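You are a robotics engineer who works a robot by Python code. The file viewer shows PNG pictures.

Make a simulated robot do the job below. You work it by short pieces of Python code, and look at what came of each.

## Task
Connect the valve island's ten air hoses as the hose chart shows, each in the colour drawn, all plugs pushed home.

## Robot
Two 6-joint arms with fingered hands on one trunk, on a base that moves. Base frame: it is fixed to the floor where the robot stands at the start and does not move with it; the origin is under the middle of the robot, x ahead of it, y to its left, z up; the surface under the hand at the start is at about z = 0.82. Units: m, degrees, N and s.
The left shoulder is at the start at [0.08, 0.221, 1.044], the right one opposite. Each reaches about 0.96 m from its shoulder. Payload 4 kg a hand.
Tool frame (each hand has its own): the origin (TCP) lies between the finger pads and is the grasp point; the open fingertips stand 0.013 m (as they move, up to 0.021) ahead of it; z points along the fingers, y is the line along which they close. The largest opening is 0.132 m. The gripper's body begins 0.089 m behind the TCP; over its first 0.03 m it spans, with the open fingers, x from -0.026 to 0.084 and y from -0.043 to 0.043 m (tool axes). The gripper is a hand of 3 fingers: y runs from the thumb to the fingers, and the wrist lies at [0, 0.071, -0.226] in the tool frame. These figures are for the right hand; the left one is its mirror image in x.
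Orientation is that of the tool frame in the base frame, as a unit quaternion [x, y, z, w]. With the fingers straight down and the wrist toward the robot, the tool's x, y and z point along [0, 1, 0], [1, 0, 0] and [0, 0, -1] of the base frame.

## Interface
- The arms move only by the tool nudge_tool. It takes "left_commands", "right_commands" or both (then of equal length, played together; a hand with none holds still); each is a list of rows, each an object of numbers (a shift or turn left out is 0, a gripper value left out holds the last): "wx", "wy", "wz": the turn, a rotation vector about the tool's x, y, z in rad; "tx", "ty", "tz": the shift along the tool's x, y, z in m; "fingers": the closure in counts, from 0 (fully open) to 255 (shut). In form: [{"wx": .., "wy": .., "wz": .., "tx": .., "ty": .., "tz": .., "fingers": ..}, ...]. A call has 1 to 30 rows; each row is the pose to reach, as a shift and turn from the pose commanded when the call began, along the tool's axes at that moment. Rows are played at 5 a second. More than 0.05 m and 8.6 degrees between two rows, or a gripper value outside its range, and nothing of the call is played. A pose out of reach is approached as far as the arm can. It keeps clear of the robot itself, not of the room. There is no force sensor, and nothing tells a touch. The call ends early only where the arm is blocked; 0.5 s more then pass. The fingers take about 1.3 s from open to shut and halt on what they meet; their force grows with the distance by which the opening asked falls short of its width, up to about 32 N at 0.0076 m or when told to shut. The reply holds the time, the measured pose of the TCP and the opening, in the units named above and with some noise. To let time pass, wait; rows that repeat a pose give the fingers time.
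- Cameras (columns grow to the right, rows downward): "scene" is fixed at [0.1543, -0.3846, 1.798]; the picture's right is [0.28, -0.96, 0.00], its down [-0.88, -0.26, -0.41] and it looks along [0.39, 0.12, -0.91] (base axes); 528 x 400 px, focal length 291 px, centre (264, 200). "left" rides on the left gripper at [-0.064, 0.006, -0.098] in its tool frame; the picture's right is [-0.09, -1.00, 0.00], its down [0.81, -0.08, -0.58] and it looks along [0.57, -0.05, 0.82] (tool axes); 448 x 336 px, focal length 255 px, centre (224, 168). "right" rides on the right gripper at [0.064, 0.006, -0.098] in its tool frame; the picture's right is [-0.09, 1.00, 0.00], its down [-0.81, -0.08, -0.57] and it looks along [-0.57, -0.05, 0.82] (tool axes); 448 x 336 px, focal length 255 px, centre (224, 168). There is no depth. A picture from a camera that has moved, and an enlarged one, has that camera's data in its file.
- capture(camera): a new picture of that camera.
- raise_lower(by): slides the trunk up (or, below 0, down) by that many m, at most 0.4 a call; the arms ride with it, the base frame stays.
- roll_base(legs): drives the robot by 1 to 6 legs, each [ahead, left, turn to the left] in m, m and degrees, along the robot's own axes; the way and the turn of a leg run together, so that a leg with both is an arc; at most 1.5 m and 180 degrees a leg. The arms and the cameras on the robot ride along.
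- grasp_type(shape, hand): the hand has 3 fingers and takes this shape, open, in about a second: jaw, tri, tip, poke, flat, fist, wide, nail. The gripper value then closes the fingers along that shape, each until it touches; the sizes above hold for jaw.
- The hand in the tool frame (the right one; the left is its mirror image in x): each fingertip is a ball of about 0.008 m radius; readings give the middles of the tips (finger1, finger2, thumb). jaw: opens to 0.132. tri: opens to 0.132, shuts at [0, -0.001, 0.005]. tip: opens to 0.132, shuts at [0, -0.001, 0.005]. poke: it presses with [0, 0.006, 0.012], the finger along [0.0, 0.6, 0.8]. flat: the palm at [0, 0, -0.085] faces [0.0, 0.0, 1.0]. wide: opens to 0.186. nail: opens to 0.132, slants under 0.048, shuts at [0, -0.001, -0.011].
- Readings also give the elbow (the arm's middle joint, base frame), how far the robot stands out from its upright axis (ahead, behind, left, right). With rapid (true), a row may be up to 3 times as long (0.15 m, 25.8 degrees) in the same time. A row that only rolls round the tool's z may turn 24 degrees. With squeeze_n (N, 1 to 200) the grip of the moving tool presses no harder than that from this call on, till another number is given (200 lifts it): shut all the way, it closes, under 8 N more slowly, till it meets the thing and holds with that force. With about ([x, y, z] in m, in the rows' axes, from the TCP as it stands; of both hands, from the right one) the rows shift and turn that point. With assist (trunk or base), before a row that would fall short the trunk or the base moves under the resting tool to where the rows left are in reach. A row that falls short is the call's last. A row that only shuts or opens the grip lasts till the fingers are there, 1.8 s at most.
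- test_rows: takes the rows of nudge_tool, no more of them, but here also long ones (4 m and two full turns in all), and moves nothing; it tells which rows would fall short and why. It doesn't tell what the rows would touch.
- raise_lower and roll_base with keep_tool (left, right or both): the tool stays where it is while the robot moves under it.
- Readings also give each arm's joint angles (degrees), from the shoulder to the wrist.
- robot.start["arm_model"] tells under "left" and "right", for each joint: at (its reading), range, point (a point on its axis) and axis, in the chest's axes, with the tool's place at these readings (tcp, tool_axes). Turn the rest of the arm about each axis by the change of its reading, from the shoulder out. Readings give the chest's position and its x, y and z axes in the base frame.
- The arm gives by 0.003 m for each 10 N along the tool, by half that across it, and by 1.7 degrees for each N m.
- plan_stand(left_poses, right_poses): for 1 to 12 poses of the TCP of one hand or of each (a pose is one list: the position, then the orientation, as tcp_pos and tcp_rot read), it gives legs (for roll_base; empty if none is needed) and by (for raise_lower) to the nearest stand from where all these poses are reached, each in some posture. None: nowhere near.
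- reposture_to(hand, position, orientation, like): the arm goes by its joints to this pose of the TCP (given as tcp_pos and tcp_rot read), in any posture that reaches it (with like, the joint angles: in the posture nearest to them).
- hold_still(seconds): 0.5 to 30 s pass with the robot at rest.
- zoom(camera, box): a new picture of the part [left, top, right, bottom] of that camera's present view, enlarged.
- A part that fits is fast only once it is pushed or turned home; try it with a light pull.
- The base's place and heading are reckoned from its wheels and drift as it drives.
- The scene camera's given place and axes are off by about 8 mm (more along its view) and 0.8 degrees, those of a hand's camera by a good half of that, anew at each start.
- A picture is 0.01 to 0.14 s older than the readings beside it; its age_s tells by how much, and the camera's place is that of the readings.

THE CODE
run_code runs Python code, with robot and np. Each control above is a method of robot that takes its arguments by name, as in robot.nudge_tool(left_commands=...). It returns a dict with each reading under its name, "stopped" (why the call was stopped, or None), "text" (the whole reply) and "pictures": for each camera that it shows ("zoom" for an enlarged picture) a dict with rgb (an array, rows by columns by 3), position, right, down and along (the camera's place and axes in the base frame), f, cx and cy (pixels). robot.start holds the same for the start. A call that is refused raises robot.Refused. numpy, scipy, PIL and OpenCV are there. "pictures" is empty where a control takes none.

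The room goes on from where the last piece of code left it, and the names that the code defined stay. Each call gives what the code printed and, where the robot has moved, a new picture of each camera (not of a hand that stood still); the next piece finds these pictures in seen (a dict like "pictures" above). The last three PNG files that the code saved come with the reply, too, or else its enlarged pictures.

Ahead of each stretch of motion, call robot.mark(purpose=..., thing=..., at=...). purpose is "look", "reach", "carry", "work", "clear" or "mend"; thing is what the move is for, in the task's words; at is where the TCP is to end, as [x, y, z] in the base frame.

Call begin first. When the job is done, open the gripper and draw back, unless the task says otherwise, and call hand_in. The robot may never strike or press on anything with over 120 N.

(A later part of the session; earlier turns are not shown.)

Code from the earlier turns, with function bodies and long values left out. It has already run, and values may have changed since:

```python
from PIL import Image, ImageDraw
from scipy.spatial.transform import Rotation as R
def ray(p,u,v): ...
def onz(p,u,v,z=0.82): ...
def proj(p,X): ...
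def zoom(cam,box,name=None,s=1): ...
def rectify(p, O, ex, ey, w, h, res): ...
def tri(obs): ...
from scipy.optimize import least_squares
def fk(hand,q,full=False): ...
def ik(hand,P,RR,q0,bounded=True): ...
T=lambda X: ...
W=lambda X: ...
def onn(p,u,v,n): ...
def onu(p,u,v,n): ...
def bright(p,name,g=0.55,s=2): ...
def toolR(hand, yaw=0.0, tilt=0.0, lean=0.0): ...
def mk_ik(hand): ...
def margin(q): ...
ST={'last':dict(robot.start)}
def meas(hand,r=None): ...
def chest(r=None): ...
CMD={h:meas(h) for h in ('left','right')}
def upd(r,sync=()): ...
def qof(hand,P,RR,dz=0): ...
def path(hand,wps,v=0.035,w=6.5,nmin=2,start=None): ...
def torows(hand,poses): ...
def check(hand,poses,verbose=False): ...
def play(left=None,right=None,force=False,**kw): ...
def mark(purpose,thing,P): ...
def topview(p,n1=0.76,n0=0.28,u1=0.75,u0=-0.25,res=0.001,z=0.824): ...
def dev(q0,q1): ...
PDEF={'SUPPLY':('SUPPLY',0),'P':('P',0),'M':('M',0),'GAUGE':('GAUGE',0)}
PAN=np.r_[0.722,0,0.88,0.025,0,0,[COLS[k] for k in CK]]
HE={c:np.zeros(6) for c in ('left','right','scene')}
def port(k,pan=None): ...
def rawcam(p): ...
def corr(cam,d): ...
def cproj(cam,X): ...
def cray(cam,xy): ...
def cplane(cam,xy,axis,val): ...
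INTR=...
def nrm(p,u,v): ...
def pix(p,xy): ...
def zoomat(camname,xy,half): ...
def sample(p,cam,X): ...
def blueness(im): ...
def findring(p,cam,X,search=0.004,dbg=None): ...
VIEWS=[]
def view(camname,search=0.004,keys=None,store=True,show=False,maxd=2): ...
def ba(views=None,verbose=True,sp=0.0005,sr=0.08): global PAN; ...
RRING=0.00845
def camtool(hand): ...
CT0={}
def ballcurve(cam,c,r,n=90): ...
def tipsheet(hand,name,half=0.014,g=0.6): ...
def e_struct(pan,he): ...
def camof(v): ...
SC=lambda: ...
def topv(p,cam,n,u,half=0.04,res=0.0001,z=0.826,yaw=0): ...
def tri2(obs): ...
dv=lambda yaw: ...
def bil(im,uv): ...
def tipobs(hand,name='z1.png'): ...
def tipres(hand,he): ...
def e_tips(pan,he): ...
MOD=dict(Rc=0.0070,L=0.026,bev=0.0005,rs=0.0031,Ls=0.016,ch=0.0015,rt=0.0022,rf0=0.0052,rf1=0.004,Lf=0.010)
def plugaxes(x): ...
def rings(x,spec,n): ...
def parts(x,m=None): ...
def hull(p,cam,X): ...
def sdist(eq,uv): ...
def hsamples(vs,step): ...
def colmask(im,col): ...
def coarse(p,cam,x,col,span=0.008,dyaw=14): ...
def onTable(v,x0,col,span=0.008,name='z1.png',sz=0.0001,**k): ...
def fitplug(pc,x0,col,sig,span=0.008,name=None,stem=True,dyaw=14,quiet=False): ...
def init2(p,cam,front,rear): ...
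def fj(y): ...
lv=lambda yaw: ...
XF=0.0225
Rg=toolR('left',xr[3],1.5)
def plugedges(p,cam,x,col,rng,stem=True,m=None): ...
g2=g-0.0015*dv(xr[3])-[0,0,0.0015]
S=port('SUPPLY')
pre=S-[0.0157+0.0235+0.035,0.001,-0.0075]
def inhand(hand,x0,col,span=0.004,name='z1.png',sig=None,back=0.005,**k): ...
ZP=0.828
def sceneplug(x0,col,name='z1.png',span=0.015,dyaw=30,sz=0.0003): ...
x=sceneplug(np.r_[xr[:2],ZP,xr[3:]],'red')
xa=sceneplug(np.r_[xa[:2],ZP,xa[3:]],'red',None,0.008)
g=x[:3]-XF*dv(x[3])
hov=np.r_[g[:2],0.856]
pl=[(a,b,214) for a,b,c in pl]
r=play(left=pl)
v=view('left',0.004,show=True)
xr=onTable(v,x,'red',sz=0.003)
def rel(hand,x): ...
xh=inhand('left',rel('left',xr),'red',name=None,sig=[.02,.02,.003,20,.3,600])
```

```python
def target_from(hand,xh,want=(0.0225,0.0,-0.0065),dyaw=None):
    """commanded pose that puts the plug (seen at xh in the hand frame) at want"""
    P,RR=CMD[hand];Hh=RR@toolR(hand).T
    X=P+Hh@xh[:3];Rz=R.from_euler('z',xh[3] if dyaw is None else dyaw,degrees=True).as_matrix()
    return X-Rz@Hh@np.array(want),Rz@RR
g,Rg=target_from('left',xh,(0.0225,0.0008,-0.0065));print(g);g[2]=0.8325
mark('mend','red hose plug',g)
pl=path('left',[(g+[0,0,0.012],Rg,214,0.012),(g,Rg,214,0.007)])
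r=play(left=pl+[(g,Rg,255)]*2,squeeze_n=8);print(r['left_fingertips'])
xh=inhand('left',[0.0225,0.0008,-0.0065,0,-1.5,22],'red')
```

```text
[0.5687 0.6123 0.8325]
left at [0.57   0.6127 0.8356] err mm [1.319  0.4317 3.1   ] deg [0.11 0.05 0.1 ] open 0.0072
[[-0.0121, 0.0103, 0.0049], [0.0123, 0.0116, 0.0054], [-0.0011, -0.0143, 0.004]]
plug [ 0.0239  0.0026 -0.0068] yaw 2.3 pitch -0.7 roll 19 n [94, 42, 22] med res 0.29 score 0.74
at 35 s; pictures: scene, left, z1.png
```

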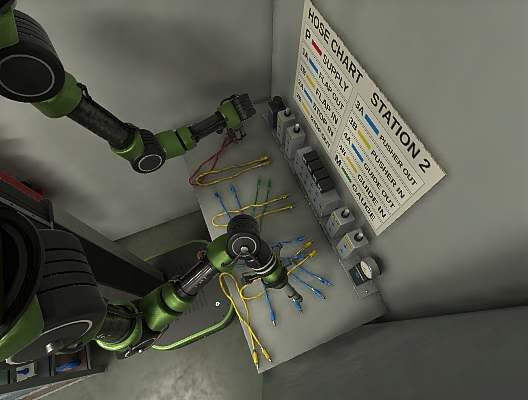

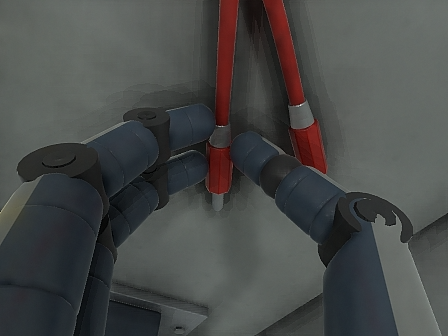

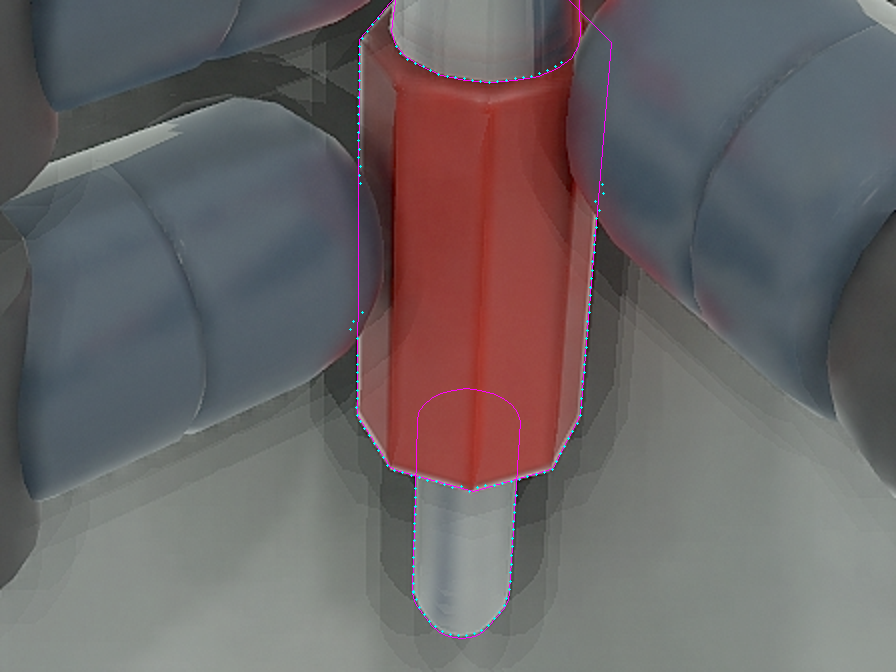

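```python
mark('carry','red hose plug to SUPPLY',g+[0,0,0.03])
r=play(left=path('left',[(g+[0.003,0,0.03],Rg,255,0.008)]));print(r['left_fingertips'])
xh=inhand('left',xh,'red')
```

```text
left at [0.5725 0.6125 0.8631] err mm [0.7543 0.261  0.6   ] deg [ 0.02 -0.02  0.1 ] open 0.0064
[[-0.0121, 0.0103, 0.0049], [0.0117, 0.0106, 0.006], [0.0, -0.0121, 0.0044]]
plug [ 0.0245  0.0026 -0.008 ] yaw 3.8 pitch -0.9 roll 22 n [83, 42, 21] med res 0.34 score 0.7
at 36 s; pictures: scene, left, z1.png
```

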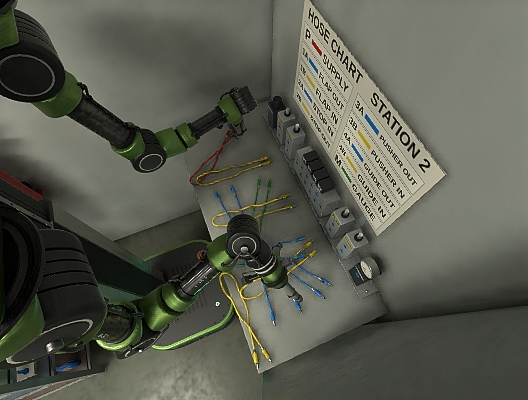

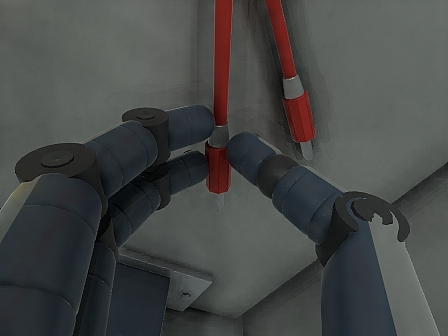

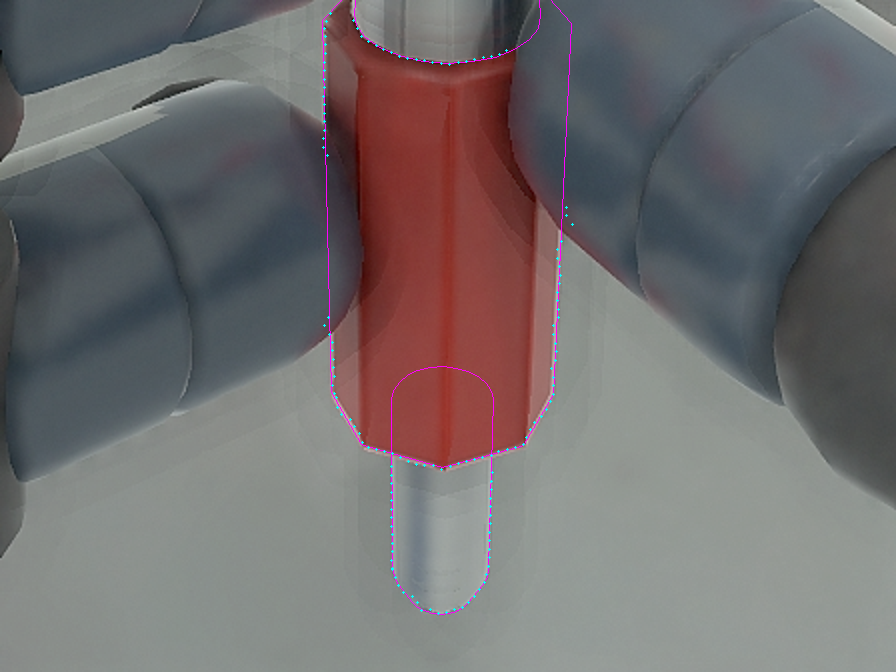

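```python
def nyaw(): return np.degrees(PAN[1])
def pose_for(hand,xh,F,yaw=None,pitch=0.,lean=0.):
    """tool pose that puts the held plug's front face centre at F, pointing along yaw/pitch"""
    yaw=nyaw() if yaw is None else yaw
    Ah=plugaxes(np.r_[xh[:5],0]);Aw=plugaxes(np.r_[0,0,0,yaw,pitch,lean]);Hh=Aw@Ah.T
    return np.array(F)-Hh@xh[:3],Hh@toolR(hand)
def bias(hand): return meas(hand)[0]-CMD[hand][0]
S=port('SUPPLY');P1,R1=pose_for('left',xh,S-dv(nyaw())*(0.0157+0.015));P1=P1-[0.0005,0.0005,0.0005]
pl=path('left',[(P1-[0.035,0,0.002],R1,255,0.022),(P1,R1,255,0.015)]);print(len(pl))
mark('carry','red hose plug to SUPPLY',P1)
r=play(left=pl);print(r['left_fingertips'])
xh=inhand('left',xh,'red')
v=view('left',0.004,show=True)
```

```text
9
left at [0.6758 0.624  0.8994] err mm [2.1112 0.8469 0.5672] deg [-0.09 -0.06  0.1 ] open 0.0064
[[-0.0121, 0.0103, 0.0049], [0.0117, 0.0106, 0.006], [0.0, -0.0121, 0.0044]]
plug [ 0.0241  0.0027 -0.0071] yaw 4.0 pitch -0.4 roll 20 n [81, 42, 16] med res 0.25 score 0.71
left {'SUPPLY': [-0.0, 2.43, np.float64(8.58), 88]}
at 38 s; pictures: scene, left, z1.png
```

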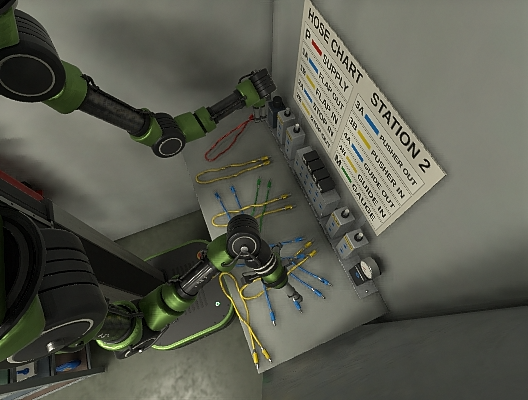

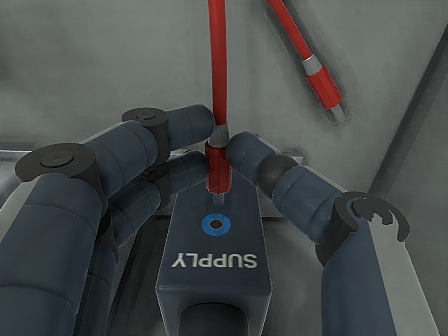

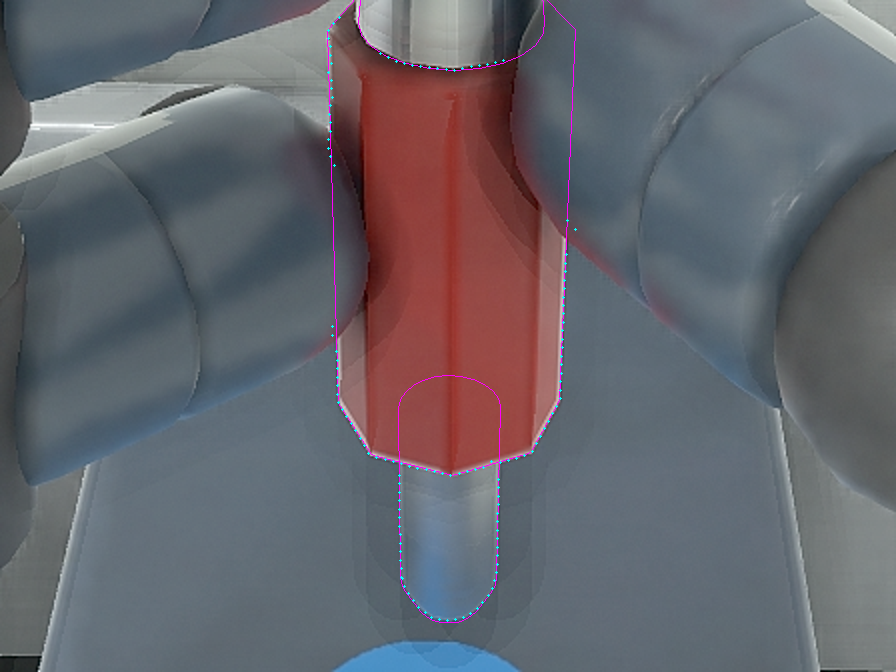

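```python
_fr=findring
def findring(p,cam,X,search=0.004,dbg=None):
    o=_fr(p,cam,X,search,dbg)
    if o is None: return None
    Xc=o[1];an=np.radians(np.arange(0,360,3));rs=np.arange(-0.0008,0.0008,0.00002)+0.0085
    D=np.c_[np.zeros(len(an)),np.cos(an),np.sin(an)]
    pr=bil(p['rgb'].astype(np.float32),pix(p,cproj(cam,Xc+D[:,None]*rs[None,:,None])));E=[]
    for i in range(len(an)):
        a,b=pr[i,:12].mean(0),pr[i,-12:].mean(0)
        if blueness(a)<0.2 or blueness(a)-blueness(b)<0.13 or blueness(b)<-0.08: continue
        w=(pr[i]-b)@(a-b)/((a-b)@(a-b));E.append(D[i,1:]*(rs[0]+np.clip(w,-0.3,1.3).sum()*0.00002-0.00001))
    E=np.array(E)*1e3
    if len(E)<50: return o
    s=least_squares(lambda x:np.hypot(*(E-x[:2]).T)-x[2],[0,0,8.5],loss='cauchy',f_scale=0.06)
    Xc=Xc+np.r_[0,s.x[:2]]*1e-3
    return cproj(cam,Xc),Xc,round(float(s.x[2]),3),int((np.abs(s.fun)<0.15).sum())
def view(camname,search=0.004,keys=None,store=True,show=False,maxd=2):
    p0=robot.capture(camera=camname)['pictures'][camname];raw=rawcam(p0);cam=corr(raw,HE[camname]);obs={};info={};size={}
    f,cx,cy,w,h=INTR[camname]
    for k in (keys or PDEF):
        X=port(k);Y=(X-cam[0])@cam[1]
        if Y[2]<0.03 or np.linalg.norm(Y)>maxd: continue
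        uv=Y[:2]/Y[2]*f+[cx,cy]
        if not(6<uv[0]<w-6 and 6<uv[1]<h-6): continue
        bl=blueness(sample(p0,cam,X+np.stack(np.meshgrid([0],np.linspace(-1,1,15),np.linspace(-1,1,15)),-1).reshape(15,15,3)*(RRING+search/2)))
        if (bl>0.2).mean()<0.06: continue
        z=zoomat(camname,Y[:2]/Y[2],(RRING+search+0.003)*1.15/Y[2])
        o=findring(z,cam,X,search)
        if o and abs(o[2]-8.5)<0.5 and o[3]>=45:
            obs[k]=o[0];info[k]=((o[1]-X)[1:]*1e3).round(2).tolist()+[round(float(o[2]),3),o[3]]
            size[k]=(o[2]*1e-3/np.linalg.norm(o[1]-cam[0]),o[3])
    v=dict(cam=camname,raw=raw,obs=obs,info=info,size=size,d=np.zeros(6),p=p0,clock=ST['last']['clock'])
    if camname!='scene': v['tcp']=meas(camname);v['cmd']=CMD[camname]
    if store and obs: VIEWS[:]=[u for u in VIEWS if not(u['cam']==camname and np.allclose(u['raw'][0],raw[0],atol=1e-6))]+[v]
    if show: print(camname,info)
    return v
v=view('left',0.004,show=True)
P,RR=v['tcp'];print('cam reading - tcp-based',(v['raw'][0]-(P+RR@CT0['left'][0]))*1e3)
vv=view('right',0.004,show=True,store=False)
z=zoomat('scene',cproj(SC(),S-[0.02,0,0]),0.01);bright(z,'z1.png',0.7)
```

```text
left {'SUPPLY': [-0.01, 2.42, 8.519, 117]}
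cam reading - tcp-based [0.1872 0.5291 2.1402]
right {'M': [0.12, 1.41, 8.542, 59], 'GAUGE': [-0.47, 1.27, 8.646, 120], 'FLAP IN': [-0.08, 1.44, 8.478, 120], 'FLAP OUT': [-0.0, 1.3, 8.487, 120], 'PUSHER IN': [-0.26, 1.39, 8.488, 120], 'PUSHER OUT': [-0.22, 1.25, 8.49, 120]}
at 38 s; pictures: z1.png
```

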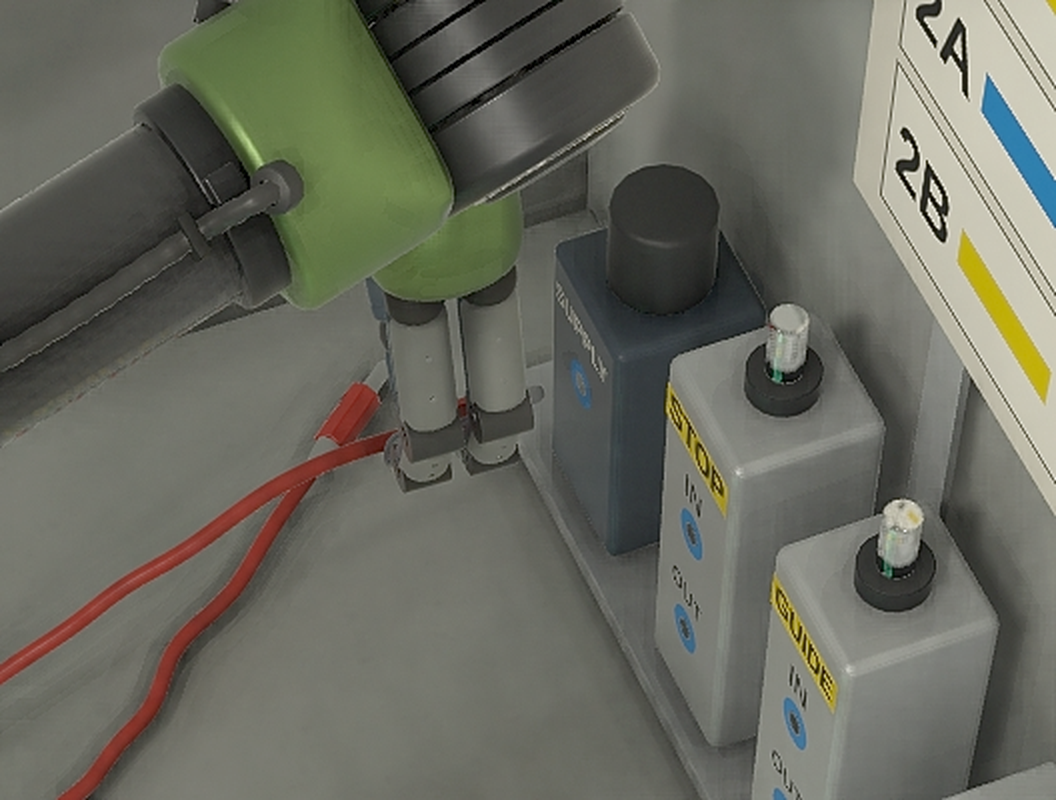

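```python
for h in ('left','right'):
    Rs=[u['tcp'][1].T@u['raw'][1] for u in VIEWS+[vv] if u['cam']==h];m=R.from_matrix(np.array(Rs)).mean()
    print(h,[np.degrees((R.from_matrix(a)*m.inv()).as_rotvec()).round(2) for a in Rs]);CT0[h]=(CT0[h][0],m.as_matrix())
    print([((u['raw'][0]-u['tcp'][0]-u['tcp'][1]@CT0[h][0])*1e3).round(1) for u in VIEWS+[vv] if u['cam']==h])
def fuse(v):
    if v['cam']=='scene' or 'raw0' in v: return v
    v['raw0']=v['raw'];P,RR=v['tcp'];c=CT0[v['cam']]
    v['raw']=((v['raw0'][0]+P+RR@c[0])/2,R.from_matrix(np.array([v['raw0'][1],RR@c[1]])).mean().as_matrix());return v
for u in VIEWS: fuse(u)
ba(sp=0.0006,sr=0.08)
def locate(v,keys=None):
    """camera pose from readings and sockets seen"""
    fuse(v);ks=[k for k in v['obs'] if keys is None or k in keys];he=HE[v['cam']]
    def f(d):
        cam=corr(corr(v['raw'],d*1e-3),he);o=[d[:3]/0.8,d[3:]/2.0]
        for k in ks:
            X=port(k);o.append((cproj(cam,X)-v['obs'][k])/0.0006)
            rr,n=v['size'][k];r0=8.53e-3 if k in('SUPPLY','GAUGE') else 8.485e-3
            o.append([(rr*np.linalg.norm(X-cam[0])/r0-1)/(0.004 if n>100 else 0.012)])
        return np.concatenate(o)
    s=least_squares(f,np.zeros(6),loss='soft_l1',f_scale=2);v['d']=s.x*1e-3;return camof(v)
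def handpose(v):
    cam=locate(v);c=corr(CT0[v['cam']],HE[v['cam']]);RR=cam[1]@c[1].T;return cam[0]-RR@c[0],RR
def plugworld(v,xh):
    P,RR=handpose(v);Hh=RR@toolR(v['cam']).T;d=Hh@plugaxes(xh)[:,0];F=P+Hh@xh[:3]
    return F,d
def report(v,xh,key):
    F,d=plugworld(v,xh);S=port(key)
    if key in v['obs']: S=cplane(camof(v),v['obs'][key],0,S[0])
    tip=F+d*MOD['Ls'];nn=dv(nyaw());e=tip-S;gap=-e@nn;lat=e+gap*nn
    print(key,'tip gap %.1f mm, off u %.2f z %.2f, yaw %.1f pitch %.1f; body gap %.1f'%(gap*1e3,lat[1]*1e3,lat[2]*1e3,np.degrees(np.arctan2(d[1],d[0]))-nyaw(),np.degrees(np.arcsin(d[2])),(S-F)@nn*1e3),'| hand-cmd',((handpose(v)[0]-CMD[v['cam']][0])*1e3).round(1))
    return gap,lat,d
xh=inhand('left',xh,'red',name=None);gap,lat,d=report(v,xh,'SUPPLY')
```

```text
left [array([-0.08, -0.09,  0.08]), array([-0.03,  0.06, -0.  ]), array([ 0.09,  0.07, -0.18]), array([ 0.02, -0.03,  0.11])]
[array([0.1, 1. , 1.6]), array([0.7, 0.4, 1.8]), array([0.2, 0.3, 0.5]), array([0.2, 0.5, 2.1])]
right [array([-0.  , -0.01,  0.01]), array([ 0.  ,  0.01, -0.01])]
[array([ 0.8,  1.4, -0.4]), array([0.8, 0.1, 0.6])]
rms 0.31 views 6
PAN [ 0.7253 -0.0136  0.8912  0.024  -0.0007 -0.0004] sd [1.2  3.99 1.37 0.06 1.55 1.9 ]
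{'SUPPLY': 0.6232, 'STOP': 0.5333, 'GUIDE': 0.4532, 'P': 0.3731, '1': 0.3351, '2': 0.2971, '3': 0.259, '4': 0.2211, 'M': 0.1831, 'FLAP': 0.1031, 'PUSHER': 0.0232, 'GAUGE': -0.0666}
left [3.78 2.57 5.88] [-0.03 -0.26  0.31] sd [0.45 0.49 1.34] [0.19 0.2  0.17]
right [ 1.    1.36 -1.38] [-0.23 -0.05  0.15] sd [1.93 2.49 2.  ] [0.35 0.3  0.16]
scene [-8.76 -2.6  -1.02] [1.35 0.14 0.57] sd [5.69 4.52 2.48] [0.23 0.3  0.26]
view rms [0.1, 0.1, 0.3, 0.1, 0.0, 0.1]
view shift mm [0.5, 0.0, 0.0, 0.5, 0.2, 0.9]
plug [ 0.024   0.0027 -0.0068] yaw 4.0 pitch -0.4 roll 21 n [80, 42, 17] med res 0.28 score 0.7
SUPPLY tip gap 14.2 mm, off u 1.33 z 1.61, yaw 0.4 pitch 0.5; body gap 29.9 | hand-cmd [2.6 0.9 0. ]
at 38 s; pictures: 167_zoom.png
```

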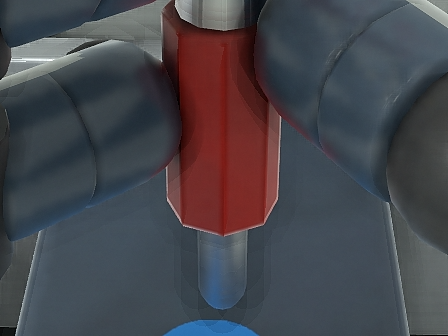

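```python
def shift(hand,dP,dR=None,about=None):
    P,RR=CMD[hand]
    if dR is None: return P+dP,RR
    return about+dR@(P-about)+dP,dR@RR
nn=dv(nyaw())
P2,R2=shift('left',nn*(gap-0.002)-lat)
mark('work','red hose plug into SUPPLY',P2)
r=play(left=path('left',[(P2-nn*0.005,R2,255,0.006),(P2,R2,255,0.004)]));print(r['left_fingertips'])
xh=inhand('left',xh,'red');v=view('left',0.004,show=True);gap,lat,d=report(v,xh,'SUPPLY')
z=zoomat('left',cproj(camof(v),port('SUPPLY')),0.1);bright(z,'z2.png',0.7)
z=zoomat('scene',cproj(SC(),S-[0.02,0,0]),0.01);Image.fromarray(z['rgb'][140:260,200:340]).resize((980,840),Image.BICUBIC).save('z3.png')
```

```text
left at [0.6863 0.6222 0.8973] err mm [0.4442 0.5347 0.0734] deg [-0.09 -0.06  0.1 ] open 0.0064
[[-0.0121, 0.0103, 0.0049], [0.0117, 0.0106, 0.006], [0.0, -0.0121, 0.0044]]
plug [ 0.024   0.0027 -0.0067] yaw 4.0 pitch -0.3 roll 20 n [80, 42, 17] med res 0.27 score 0.7
left {'SUPPLY': [-0.17, 0.88, 8.566, 101]}
SUPPLY tip gap 3.0 mm, off u -0.14 z 0.57, yaw 0.4 pitch 0.7; body gap 18.7 | hand-cmd [1.6 0.8 0.4]
at 39 s; pictures: scene, left, z1.png, z2.png, z3.png
```

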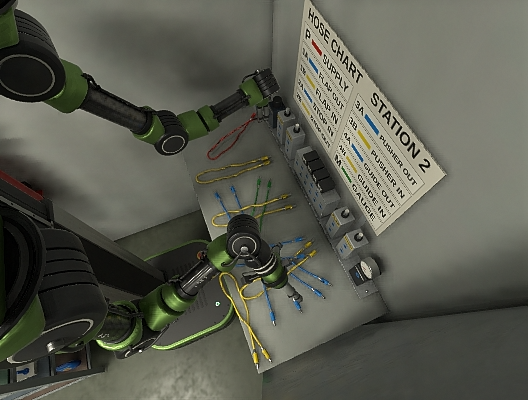

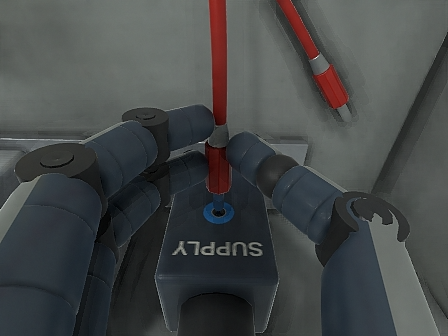

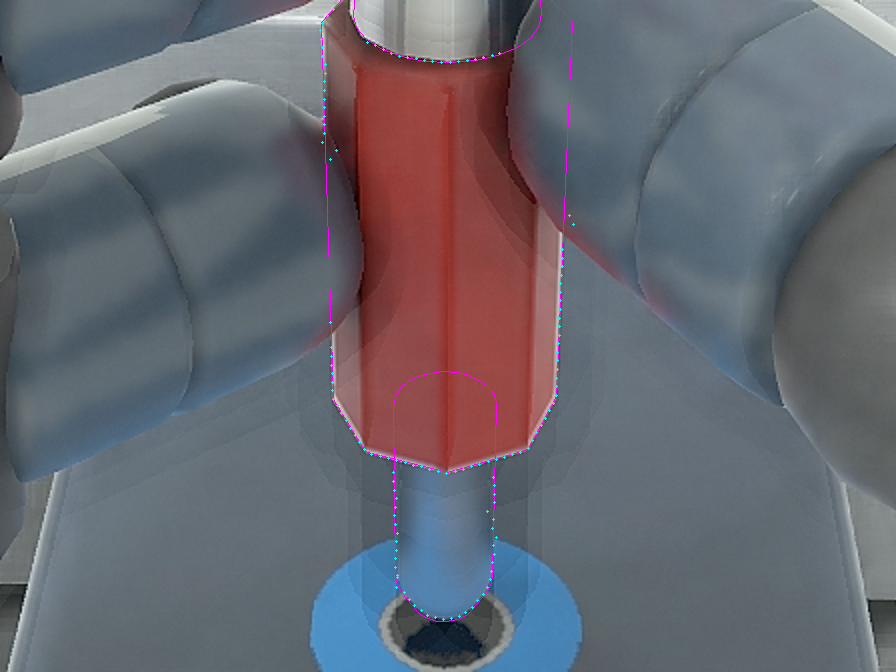

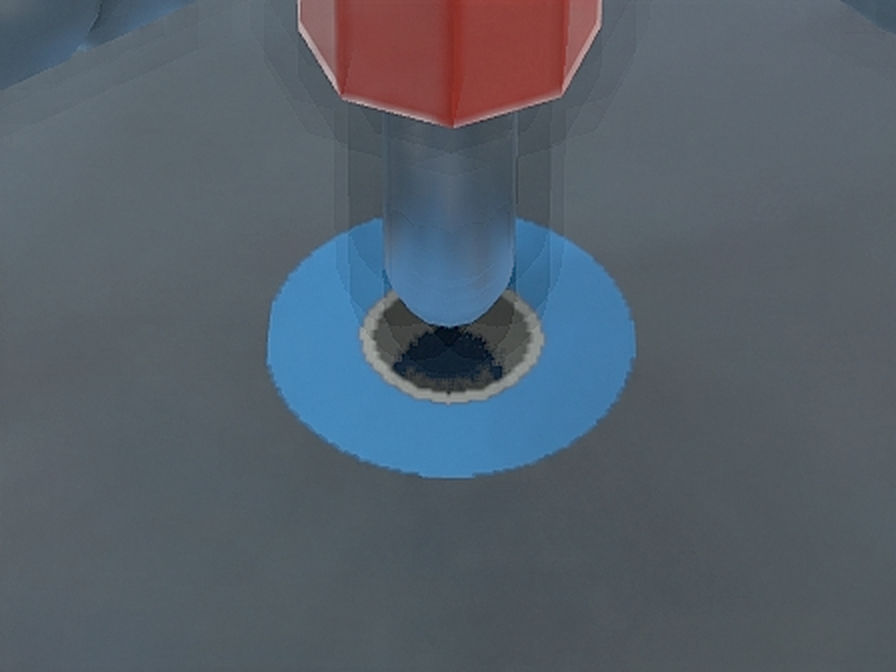

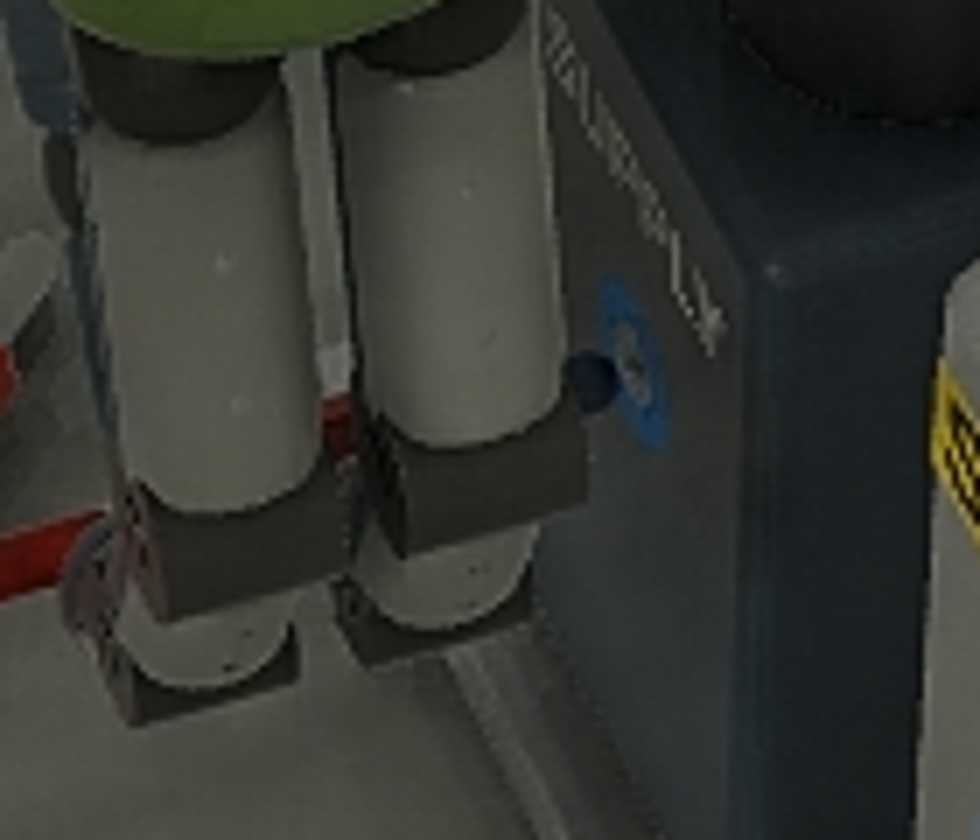

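```python
P3,R3=shift('left',nn*0.013-lat)
mark('work','red hose plug into SUPPLY',P3)
r=play(left=path('left',[(P3-nn*0.010,R3,255,0.003),(P3,R3,255,0.004)]));print(r['left_fingertips'])
xh=inhand('left',xh,'red',stem=False);v=view('left',0.004,show=True,store=False);gap,lat,d=report(v,xh,'SUPPLY')
```

```text
left at [0.6984 0.6221 0.8962] err mm [-0.3908  0.4984 -0.4553] deg [ 0.07  0.14 -0.05] open 0.0063
[[-0.0121, 0.0103, 0.0049], [0.0117, 0.0106, 0.006], [0.0, -0.0121, 0.0044]]
plug [ 0.0229  0.0027 -0.0053] yaw 9.4 pitch 0.5 roll -22 n [69, 0, 6] med res 0.79 score 0.71
left {'SUPPLY': [1.83, -2.12, 8.786, 86]}
SUPPLY tip gap -7.1 mm, off u 1.73 z 1.57, yaw 5.8 pitch 1.3; body gap 8.5 | hand-cmd [-0.1  0.9  0.5]
at 41 s; pictures: scene, left, z1.png
```

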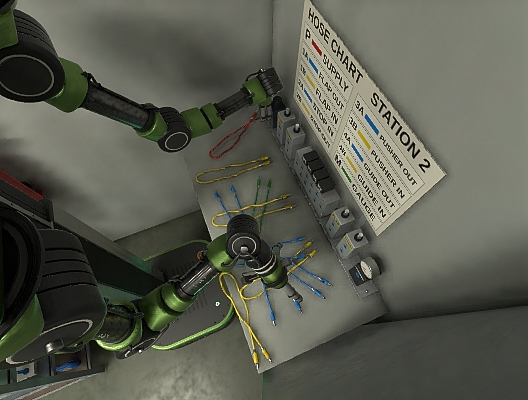

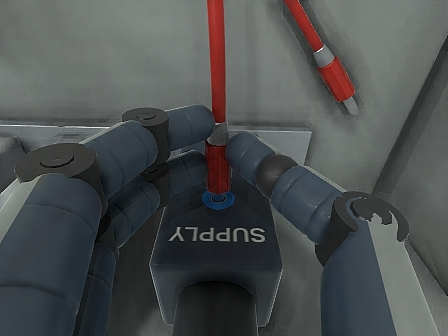

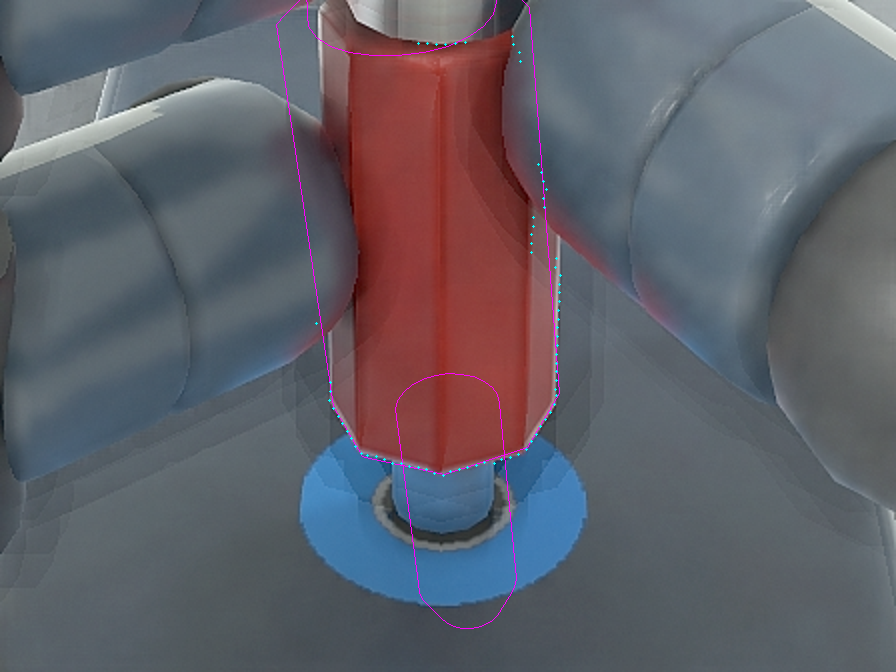

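```python
xh0=np.array([0.024,0.0027,-0.0067,4.0,-0.3,20])
SIGH=[0.003,0.001,0.0007,2,1,10]
xh=inhand('left',xh0,'red',span=0,sig=SIGH,stem=False,name=None)
v['obs'].clear();gap,lat,d=report(v,xh,'SUPPLY')
P4,R4=shift('left',nn*(gap+MOD['Ls']+0.002))
mark('work','red hose plug into SUPPLY',P4)
r=play(left=path('left',[(P4,R4,255,0.003)]));print(r['left_fingertips'])
xh=inhand('left',xh0,'red',span=0,sig=SIGH,stem=False);v=view('left',0.003,show=True,store=False);v['obs'].clear();gap,lat,d=report(v,xh,'SUPPLY')
z=zoomat('scene',cproj(SC(),S-[0.02,0,0]),0.01);Image.fromarray(z['rgb'][140:260,200:340]).resize((980,840),Image.BICUBIC).save('z3.png')
```

```text
plug [ 0.0238  0.0025 -0.0063] yaw 4.0 pitch 0.1 roll 22 n [72, 0, 5] med res 0.39 score None
SUPPLY tip gap -7.0 mm, off u 0.69 z -0.17, yaw 0.4 pitch 0.8; body gap 8.7 | hand-cmd [-1.2  1.6 -0. ]
left at [0.706  0.6215 0.8987] err mm [-3.523   0.0833  2.0447] deg [ 0.09  0.39 -0.05] open 0.0045
[[-0.0121, 0.0103, 0.0049], [0.0117, 0.0106, 0.006], [-0.0004, -0.0107, 0.0049]]
plug [ 0.0231  0.0023 -0.0068] yaw 3.6 pitch -0.2 roll 20 n [27, 0, 0] med res 0.48 score None
left {'SUPPLY': [0.57, -0.85, 8.671, 79]}
SUPPLY tip gap -14.0 mm, off u -0.38 z 1.68, yaw 0.0 pitch 0.2; body gap 1.7 | hand-cmd [-4.1  0.9  2.5]
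at 43 s; pictures: scene, left, z1.png, z3.png
```

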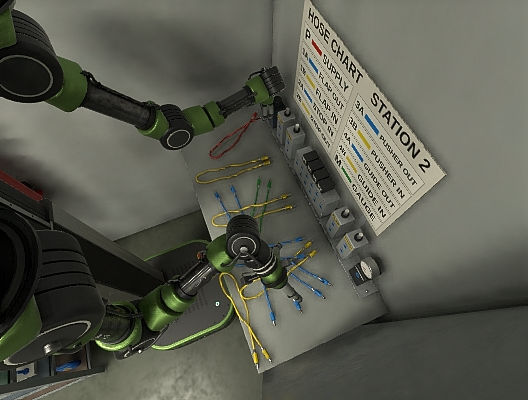

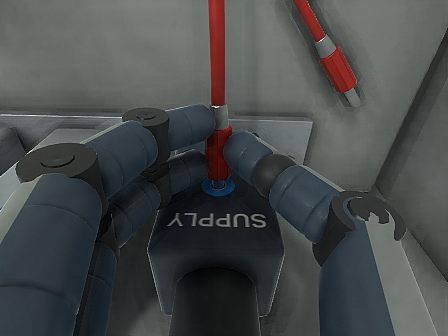

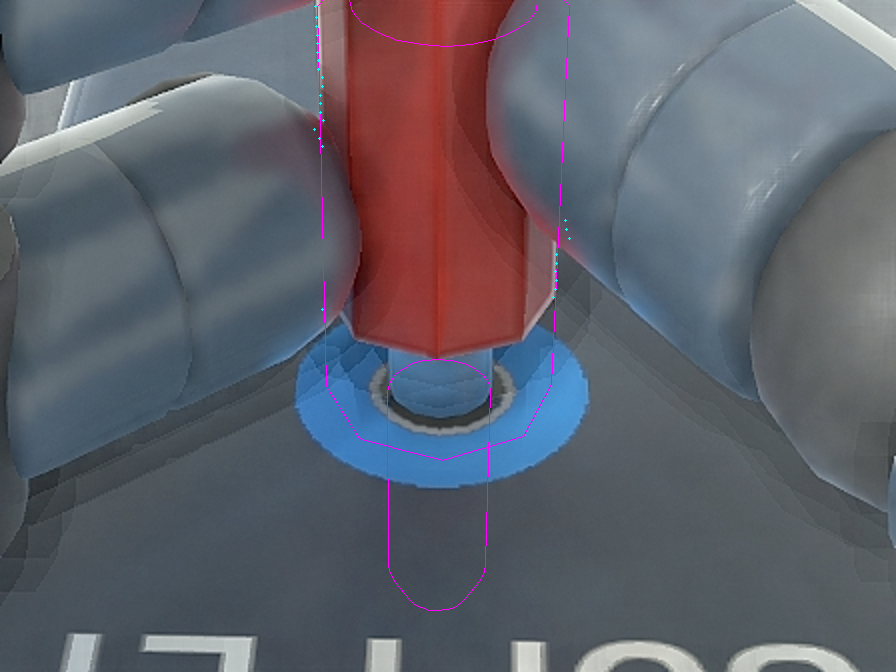

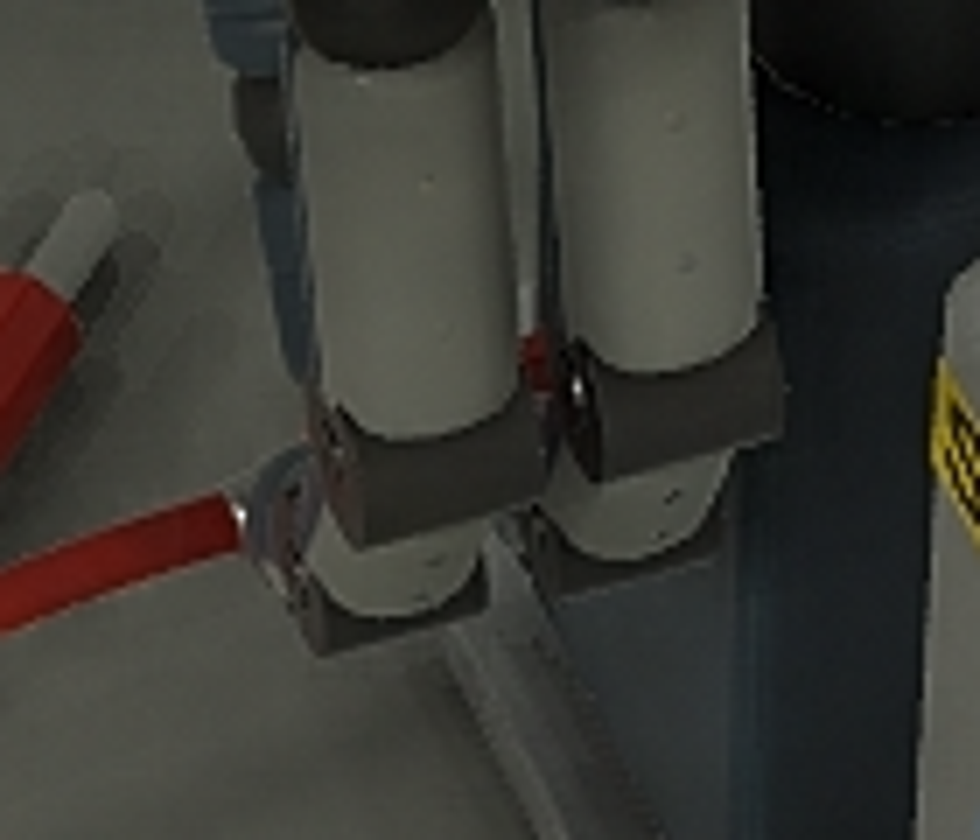

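```python
Pa,Ra_=shift('left',-nn*0.004);Pb_,_=shift('left',-nn*0.0136+[0,0,-0.002])
mark('mend','red hose plug in SUPPLY',Pb_)
r=play(left=[(Pa,Ra_,255),(Pa,Ra_,212),(Pa,Ra_,212),((Pa+Pb_)/2,Ra_,212),(Pb_,Ra_,212)]);print(r['left_fingertips'])
xh=inhand('left',[0.024,0.0025,-0.0045,4,0,20],'red',span=0.005,stem=False,dyaw=4);v=view('left',0.003,show=True,store=False);v['obs'].clear();gap,lat,d=report(v,xh,'SUPPLY')
```

```text
left at [0.6978 0.623  0.8953] err mm [1.8853 1.3837 0.6447] deg [-0.14  0.05 -0.06] open 0.0225
[[-0.0115, 0.0201, 0.005], [0.0111, 0.0184, 0.0043], [0.0002, -0.0206, 0.0043]]
plug [ 0.0255  0.0029 -0.0043] yaw 4.3 pitch 2.3 roll 22 n [130, 0, 25] med res 0.18 score 0.78
left {'SUPPLY': [0.27, 0.3, 8.605, 80]}
SUPPLY tip gap -8.7 mm, off u 0.55 z 1.65, yaw 0.7 pitch 3.1; body gap 7.0 | hand-cmd [1.8 1.2 1. ]
at 45 s; pictures: scene, left, z1.png
```

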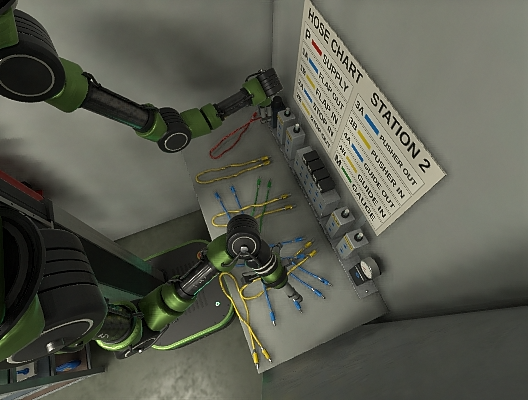

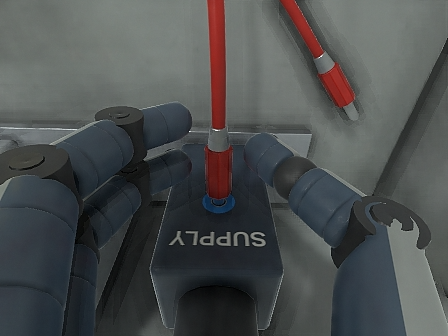

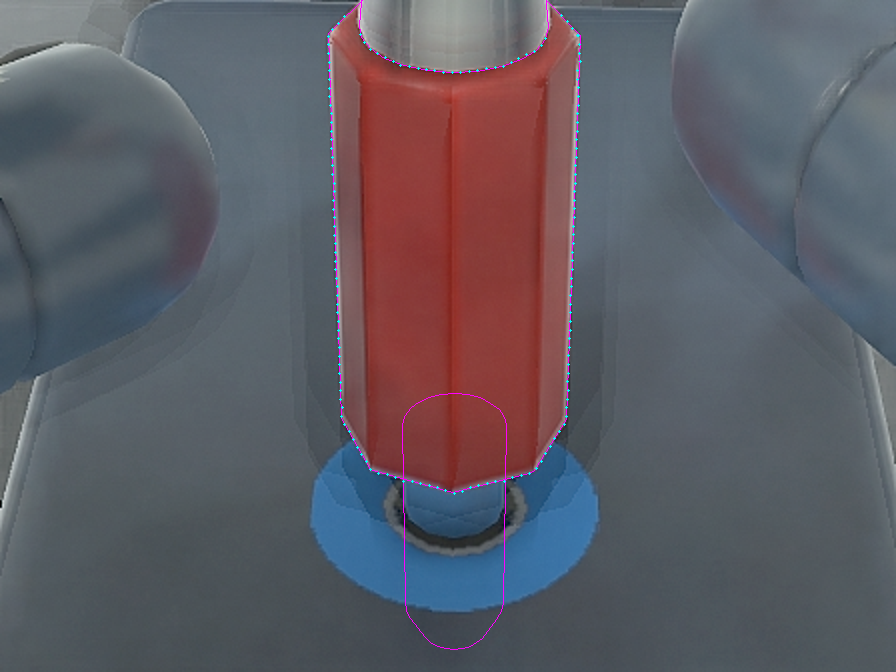

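```python
Pc,Rc_=shift('left',nn*0.0008+[0,0,-0.0008])
mark('work','red hose plug into SUPPLY',Pc+nn*0.009)
r=play(left=[(Pc,Rc_,255),(Pc,Rc_,255)],squeeze_n=22);print(r['left_fingertips'])
xh=inhand('left',xh-[0.0008,0,-0.0008,0,0,0],'red',span=0,sig=SIGH,stem=False);v=view('left',0.003,show=True,store=False);v['obs'].clear();gap,lat,d=report(v,xh,'SUPPLY')
Pd,Rd=shift('left',nn*0.0085)
r=play(left=path('left',[(Pd,Rd,255,0.003)]));print(r['left_fingertips'])
z=zoomat('left',cproj(camof(v),port('SUPPLY')-[0.02,0,0]),0.15);bright(z,'z2.png',0.7)
```

```text
left at [0.6978 0.623  0.8952] err mm [1.0854 1.3946 1.3447] deg [ 0.03  0.24 -0.06] open 0.0061
[[-0.0127, 0.0105, 0.006], [0.0116, 0.0117, 0.0061], [-0.0003, -0.0138, 0.0049]]
plug [ 0.0253  0.0025 -0.0036] yaw 3.9 pitch 2.4 roll -22 n [100, 0, 22] med res 0.21 score None
left {'SUPPLY': [0.0, -0.58, 8.667, 82]}
SUPPLY tip gap -8.3 mm, off u 0.19 z 1.79, yaw 0.3 pitch 3.1; body gap 7.4 | hand-cmd [0.7 1.3 1.3]
left at [0.6993 0.6223 0.8934] err mm [-5.9186  0.8142 -0.4553] deg [0.05 0.76 0.2 ] open 0.0062
[[-0.0112, 0.0111, 0.0052], [0.0124, 0.0109, 0.0058], [0.0003, -0.0113, 0.0031]]
at 47 s; pictures: scene, left, z1.png, z2.png
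```

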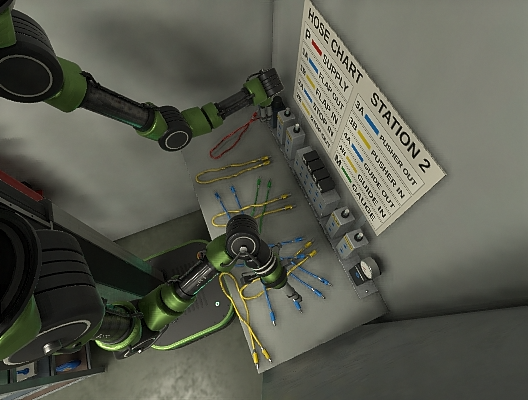

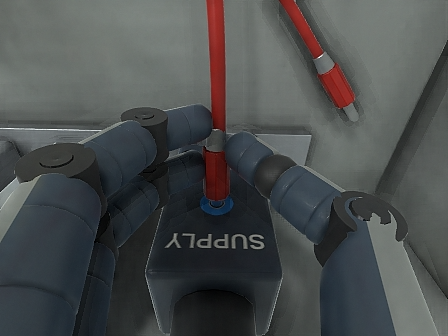

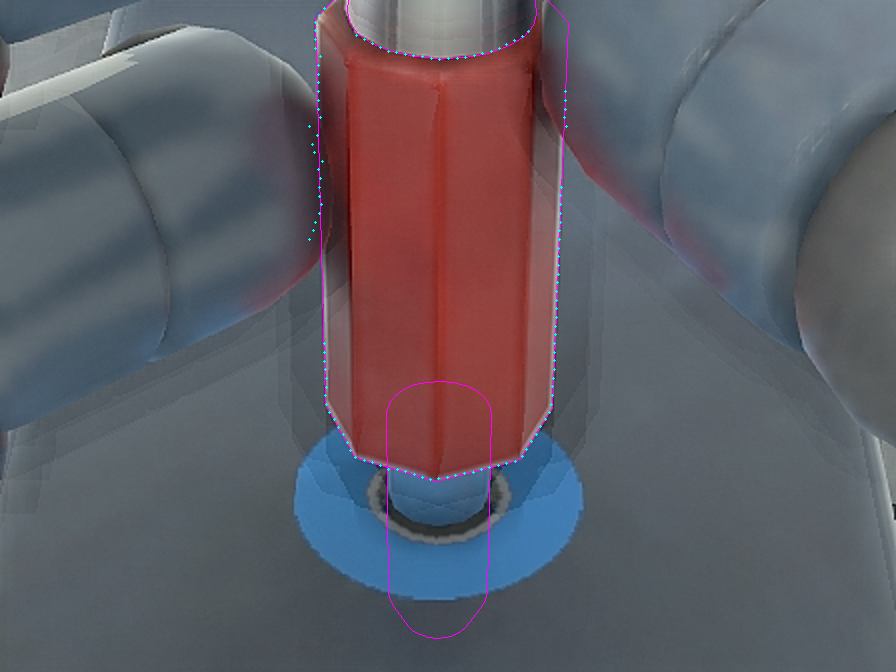

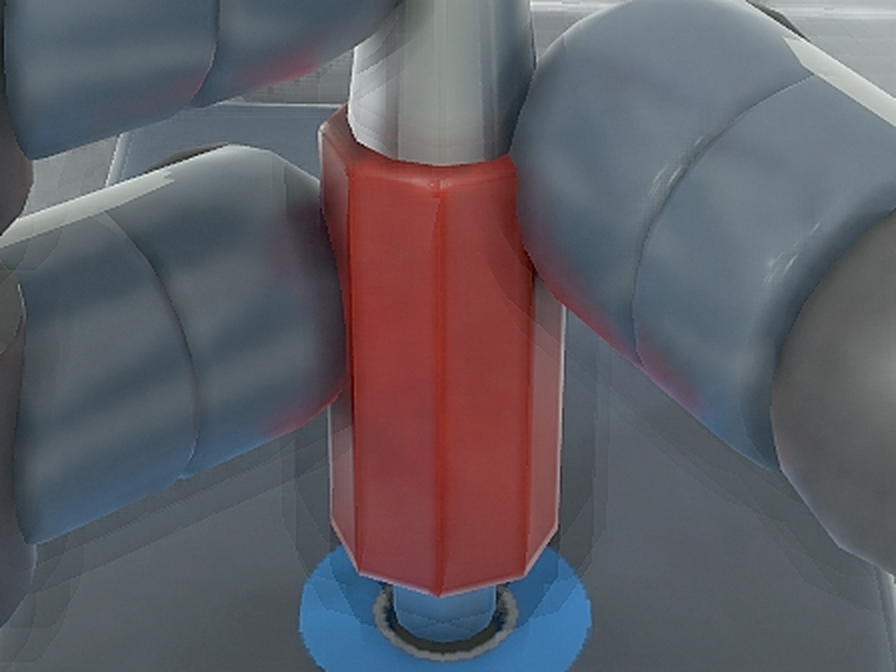

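```python
def ringtop(p,cam,X,rng=0.003,r0=8.5):
    """centre of a ring from its free upper part"""
    Xc=X.copy();im=p['rgb'].astype(np.float32);an=np.radians(np.arange(-10,191,3));D=np.c_[np.zeros(len(an)),np.cos(an),np.sin(an)]
    for rr in (rng,0.0012,0.0007):
        rs=np.arange(-rr,rr,0.00002)+0.0085;pr=bil(im,pix(p,cproj(cam,Xc+D[:,None]*rs[None,:,None])));bl=blueness(pr);E=[]
        for i in range(len(an)):
            b=pr[i,-10:].mean(0);q=np.nonzero(bl[i]>max(blueness(b)+0.12,0.2))[0]
            if len(q)<8 or q[-1]>len(rs)-8: continue
            j=q[-1];lo,hi=max(j-18,0),min(j+18,len(rs));a=pr[i,lo:lo+5].mean(0);b=pr[i,hi-5:hi].mean(0)
            w=np.clip((pr[i,lo:hi]-b)@(a-b)/((a-b)@(a-b)+1e-6),-0.3,1.3);E.append(D[i,1:]*(rs[lo]+w.sum()*0.00002-0.00001))
        E=np.array(E)*1e3
        if len(E)<15: return None
        s=least_squares(lambda x:np.r_[np.hypot(*(E-x[:2]).T)-x[2],(x[2]-r0)*2],[0,np.median(np.hypot(*E.T))-8.5,r0],loss='cauchy',f_scale=0.15 if rr>0.001 else 0.06)
        Xc=Xc+np.r_[0,s.x[:2]]*1e-3
    return cproj(cam,Xc),Xc,round(float(s.x[2]),3),int((np.abs(s.fun)<0.15).sum())
def seated(hand,key,col,x0=None,name='z1.png',keys=None,span=0.006):
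    """gap between plug body and face, from one picture, with the plug taken to be on the socket's axis"""
    v=view(hand,0.003,store=False,keys=[k for k in (keys or PDEF) if k!=key]);fuse(v);cam=locate(v);S=port(key)
    z=zoomat(hand,cproj(cam,S),0.1);o=ringtop(z,cam,S)
    if o: v['obs'][key]=o[0];v['size'][key]=(o[2]*1e-3/np.linalg.norm(o[1]-cam[0]),60);cam=locate(v);S=cplane(cam,o[0],0,S[0])
    nn=dv(nyaw());z=zoomat(hand,cproj(cam,S-nn*0.018),0.15)
    # coarse: front edge of the coloured body along the axis
    gs=np.arange(-0.003,0.024,0.0001);cm=colmask(bil(z['rgb'],pix(z,cproj(cam,S-gs[:,None]*nn+[0,0,0.0063]))[None])[0],col)
    ok=np.nonzero(np.convolve(cm>0.5,np.ones(30),'valid')>=30)[0]
    g0=gs[ok[0]] if x0 is None and len(ok) else (x0 or 0.006)
    x=fitplug([(z,cam)],np.r_[S-nn*g0,nyaw(),1,0],col,[0.003,0.0003,0.0002,1.5,1.5,600],0,name,stem=False,quiet=True)
    P,RR=handpose(v);H=toolR(hand)@RR.T;xh=H@(x[:3]-P)
    print(key,'body gap %.1f mm'%((S-x[:3])@nn*1e3),'off',((x[:3]-S)[1:]*1e3).round(1),'yaw %.1f pitch %.1f'%(x[3]-nyaw(),x[4]),'ring',o and o[2:],'in hand',(xh*1e3).round(1),'hand-cmd',((P-CMD[hand][0])*1e3).round(1))
    return (S-x[:3])@nn,xh,P
seated('left','SUPPLY','red');print(ST['last']['chest position'],ST['last']['chest axes'])
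```

```text
SUPPLY body gap 6.3 mm off [-0.   0.1] yaw 0.5 pitch 4.3 ring (8.563, 68) in hand [25.1  1.8 -2.4] hand-cmd [-6.3  1.7 -0.4]
[0.2458, 0.0958, 1.4428] [[0.6248, -0.7808, 0.0003], [0.7808, 0.6248, -0.0001], [-0.0001, 0.0003, 1.0]]
at 47 s; pictures: z1.png
```

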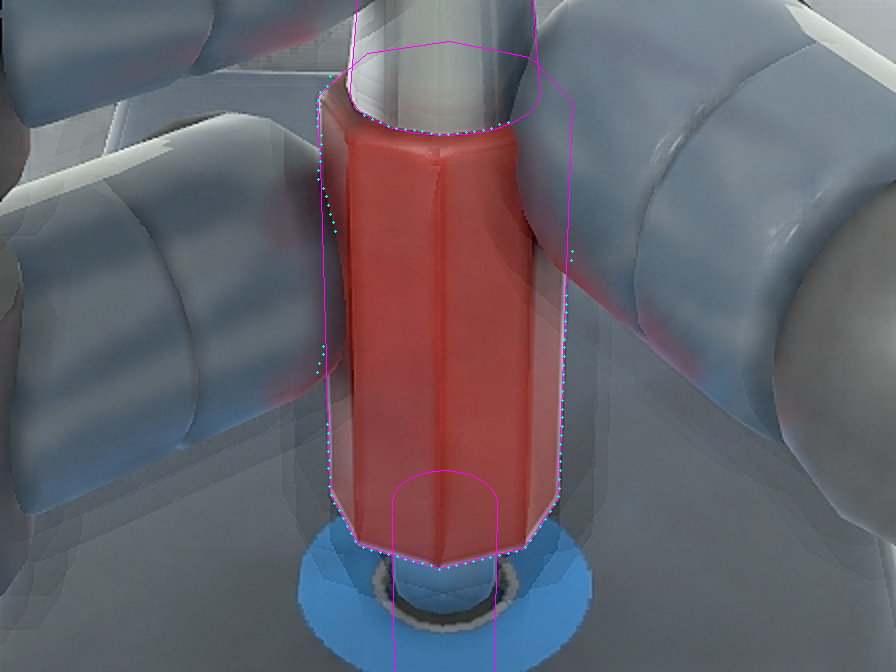

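```python
Pe,Re=shift('left',-nn*0.0115+[0,0,0.0008])
mark('work','red hose plug in SUPPLY: light pull',Pe)
r=play(left=path('left',[(Pe,Re,255,0.004)]));print(r['left_fingertips'])
seated('left','SUPPLY','red');
```

```text
left at [0.6978 0.6221 0.8948] err mm [4.1109 0.4322 0.1447] deg [-0.09 -0.06 -0.06] open 0.0061
[[-0.0122, 0.01, 0.0055], [0.0124, 0.0109, 0.0058], [-0.0003, -0.0111, 0.0045]]
SUPPLY body gap 5.6 mm off [-0.2  0.1] yaw 1.6 pitch 2.6 ring (8.616, 67) in hand [26.8  2.5 -4.6] hand-cmd [4.1 0.9 0.6]
at 49 s; pictures: scene, z1.png
```

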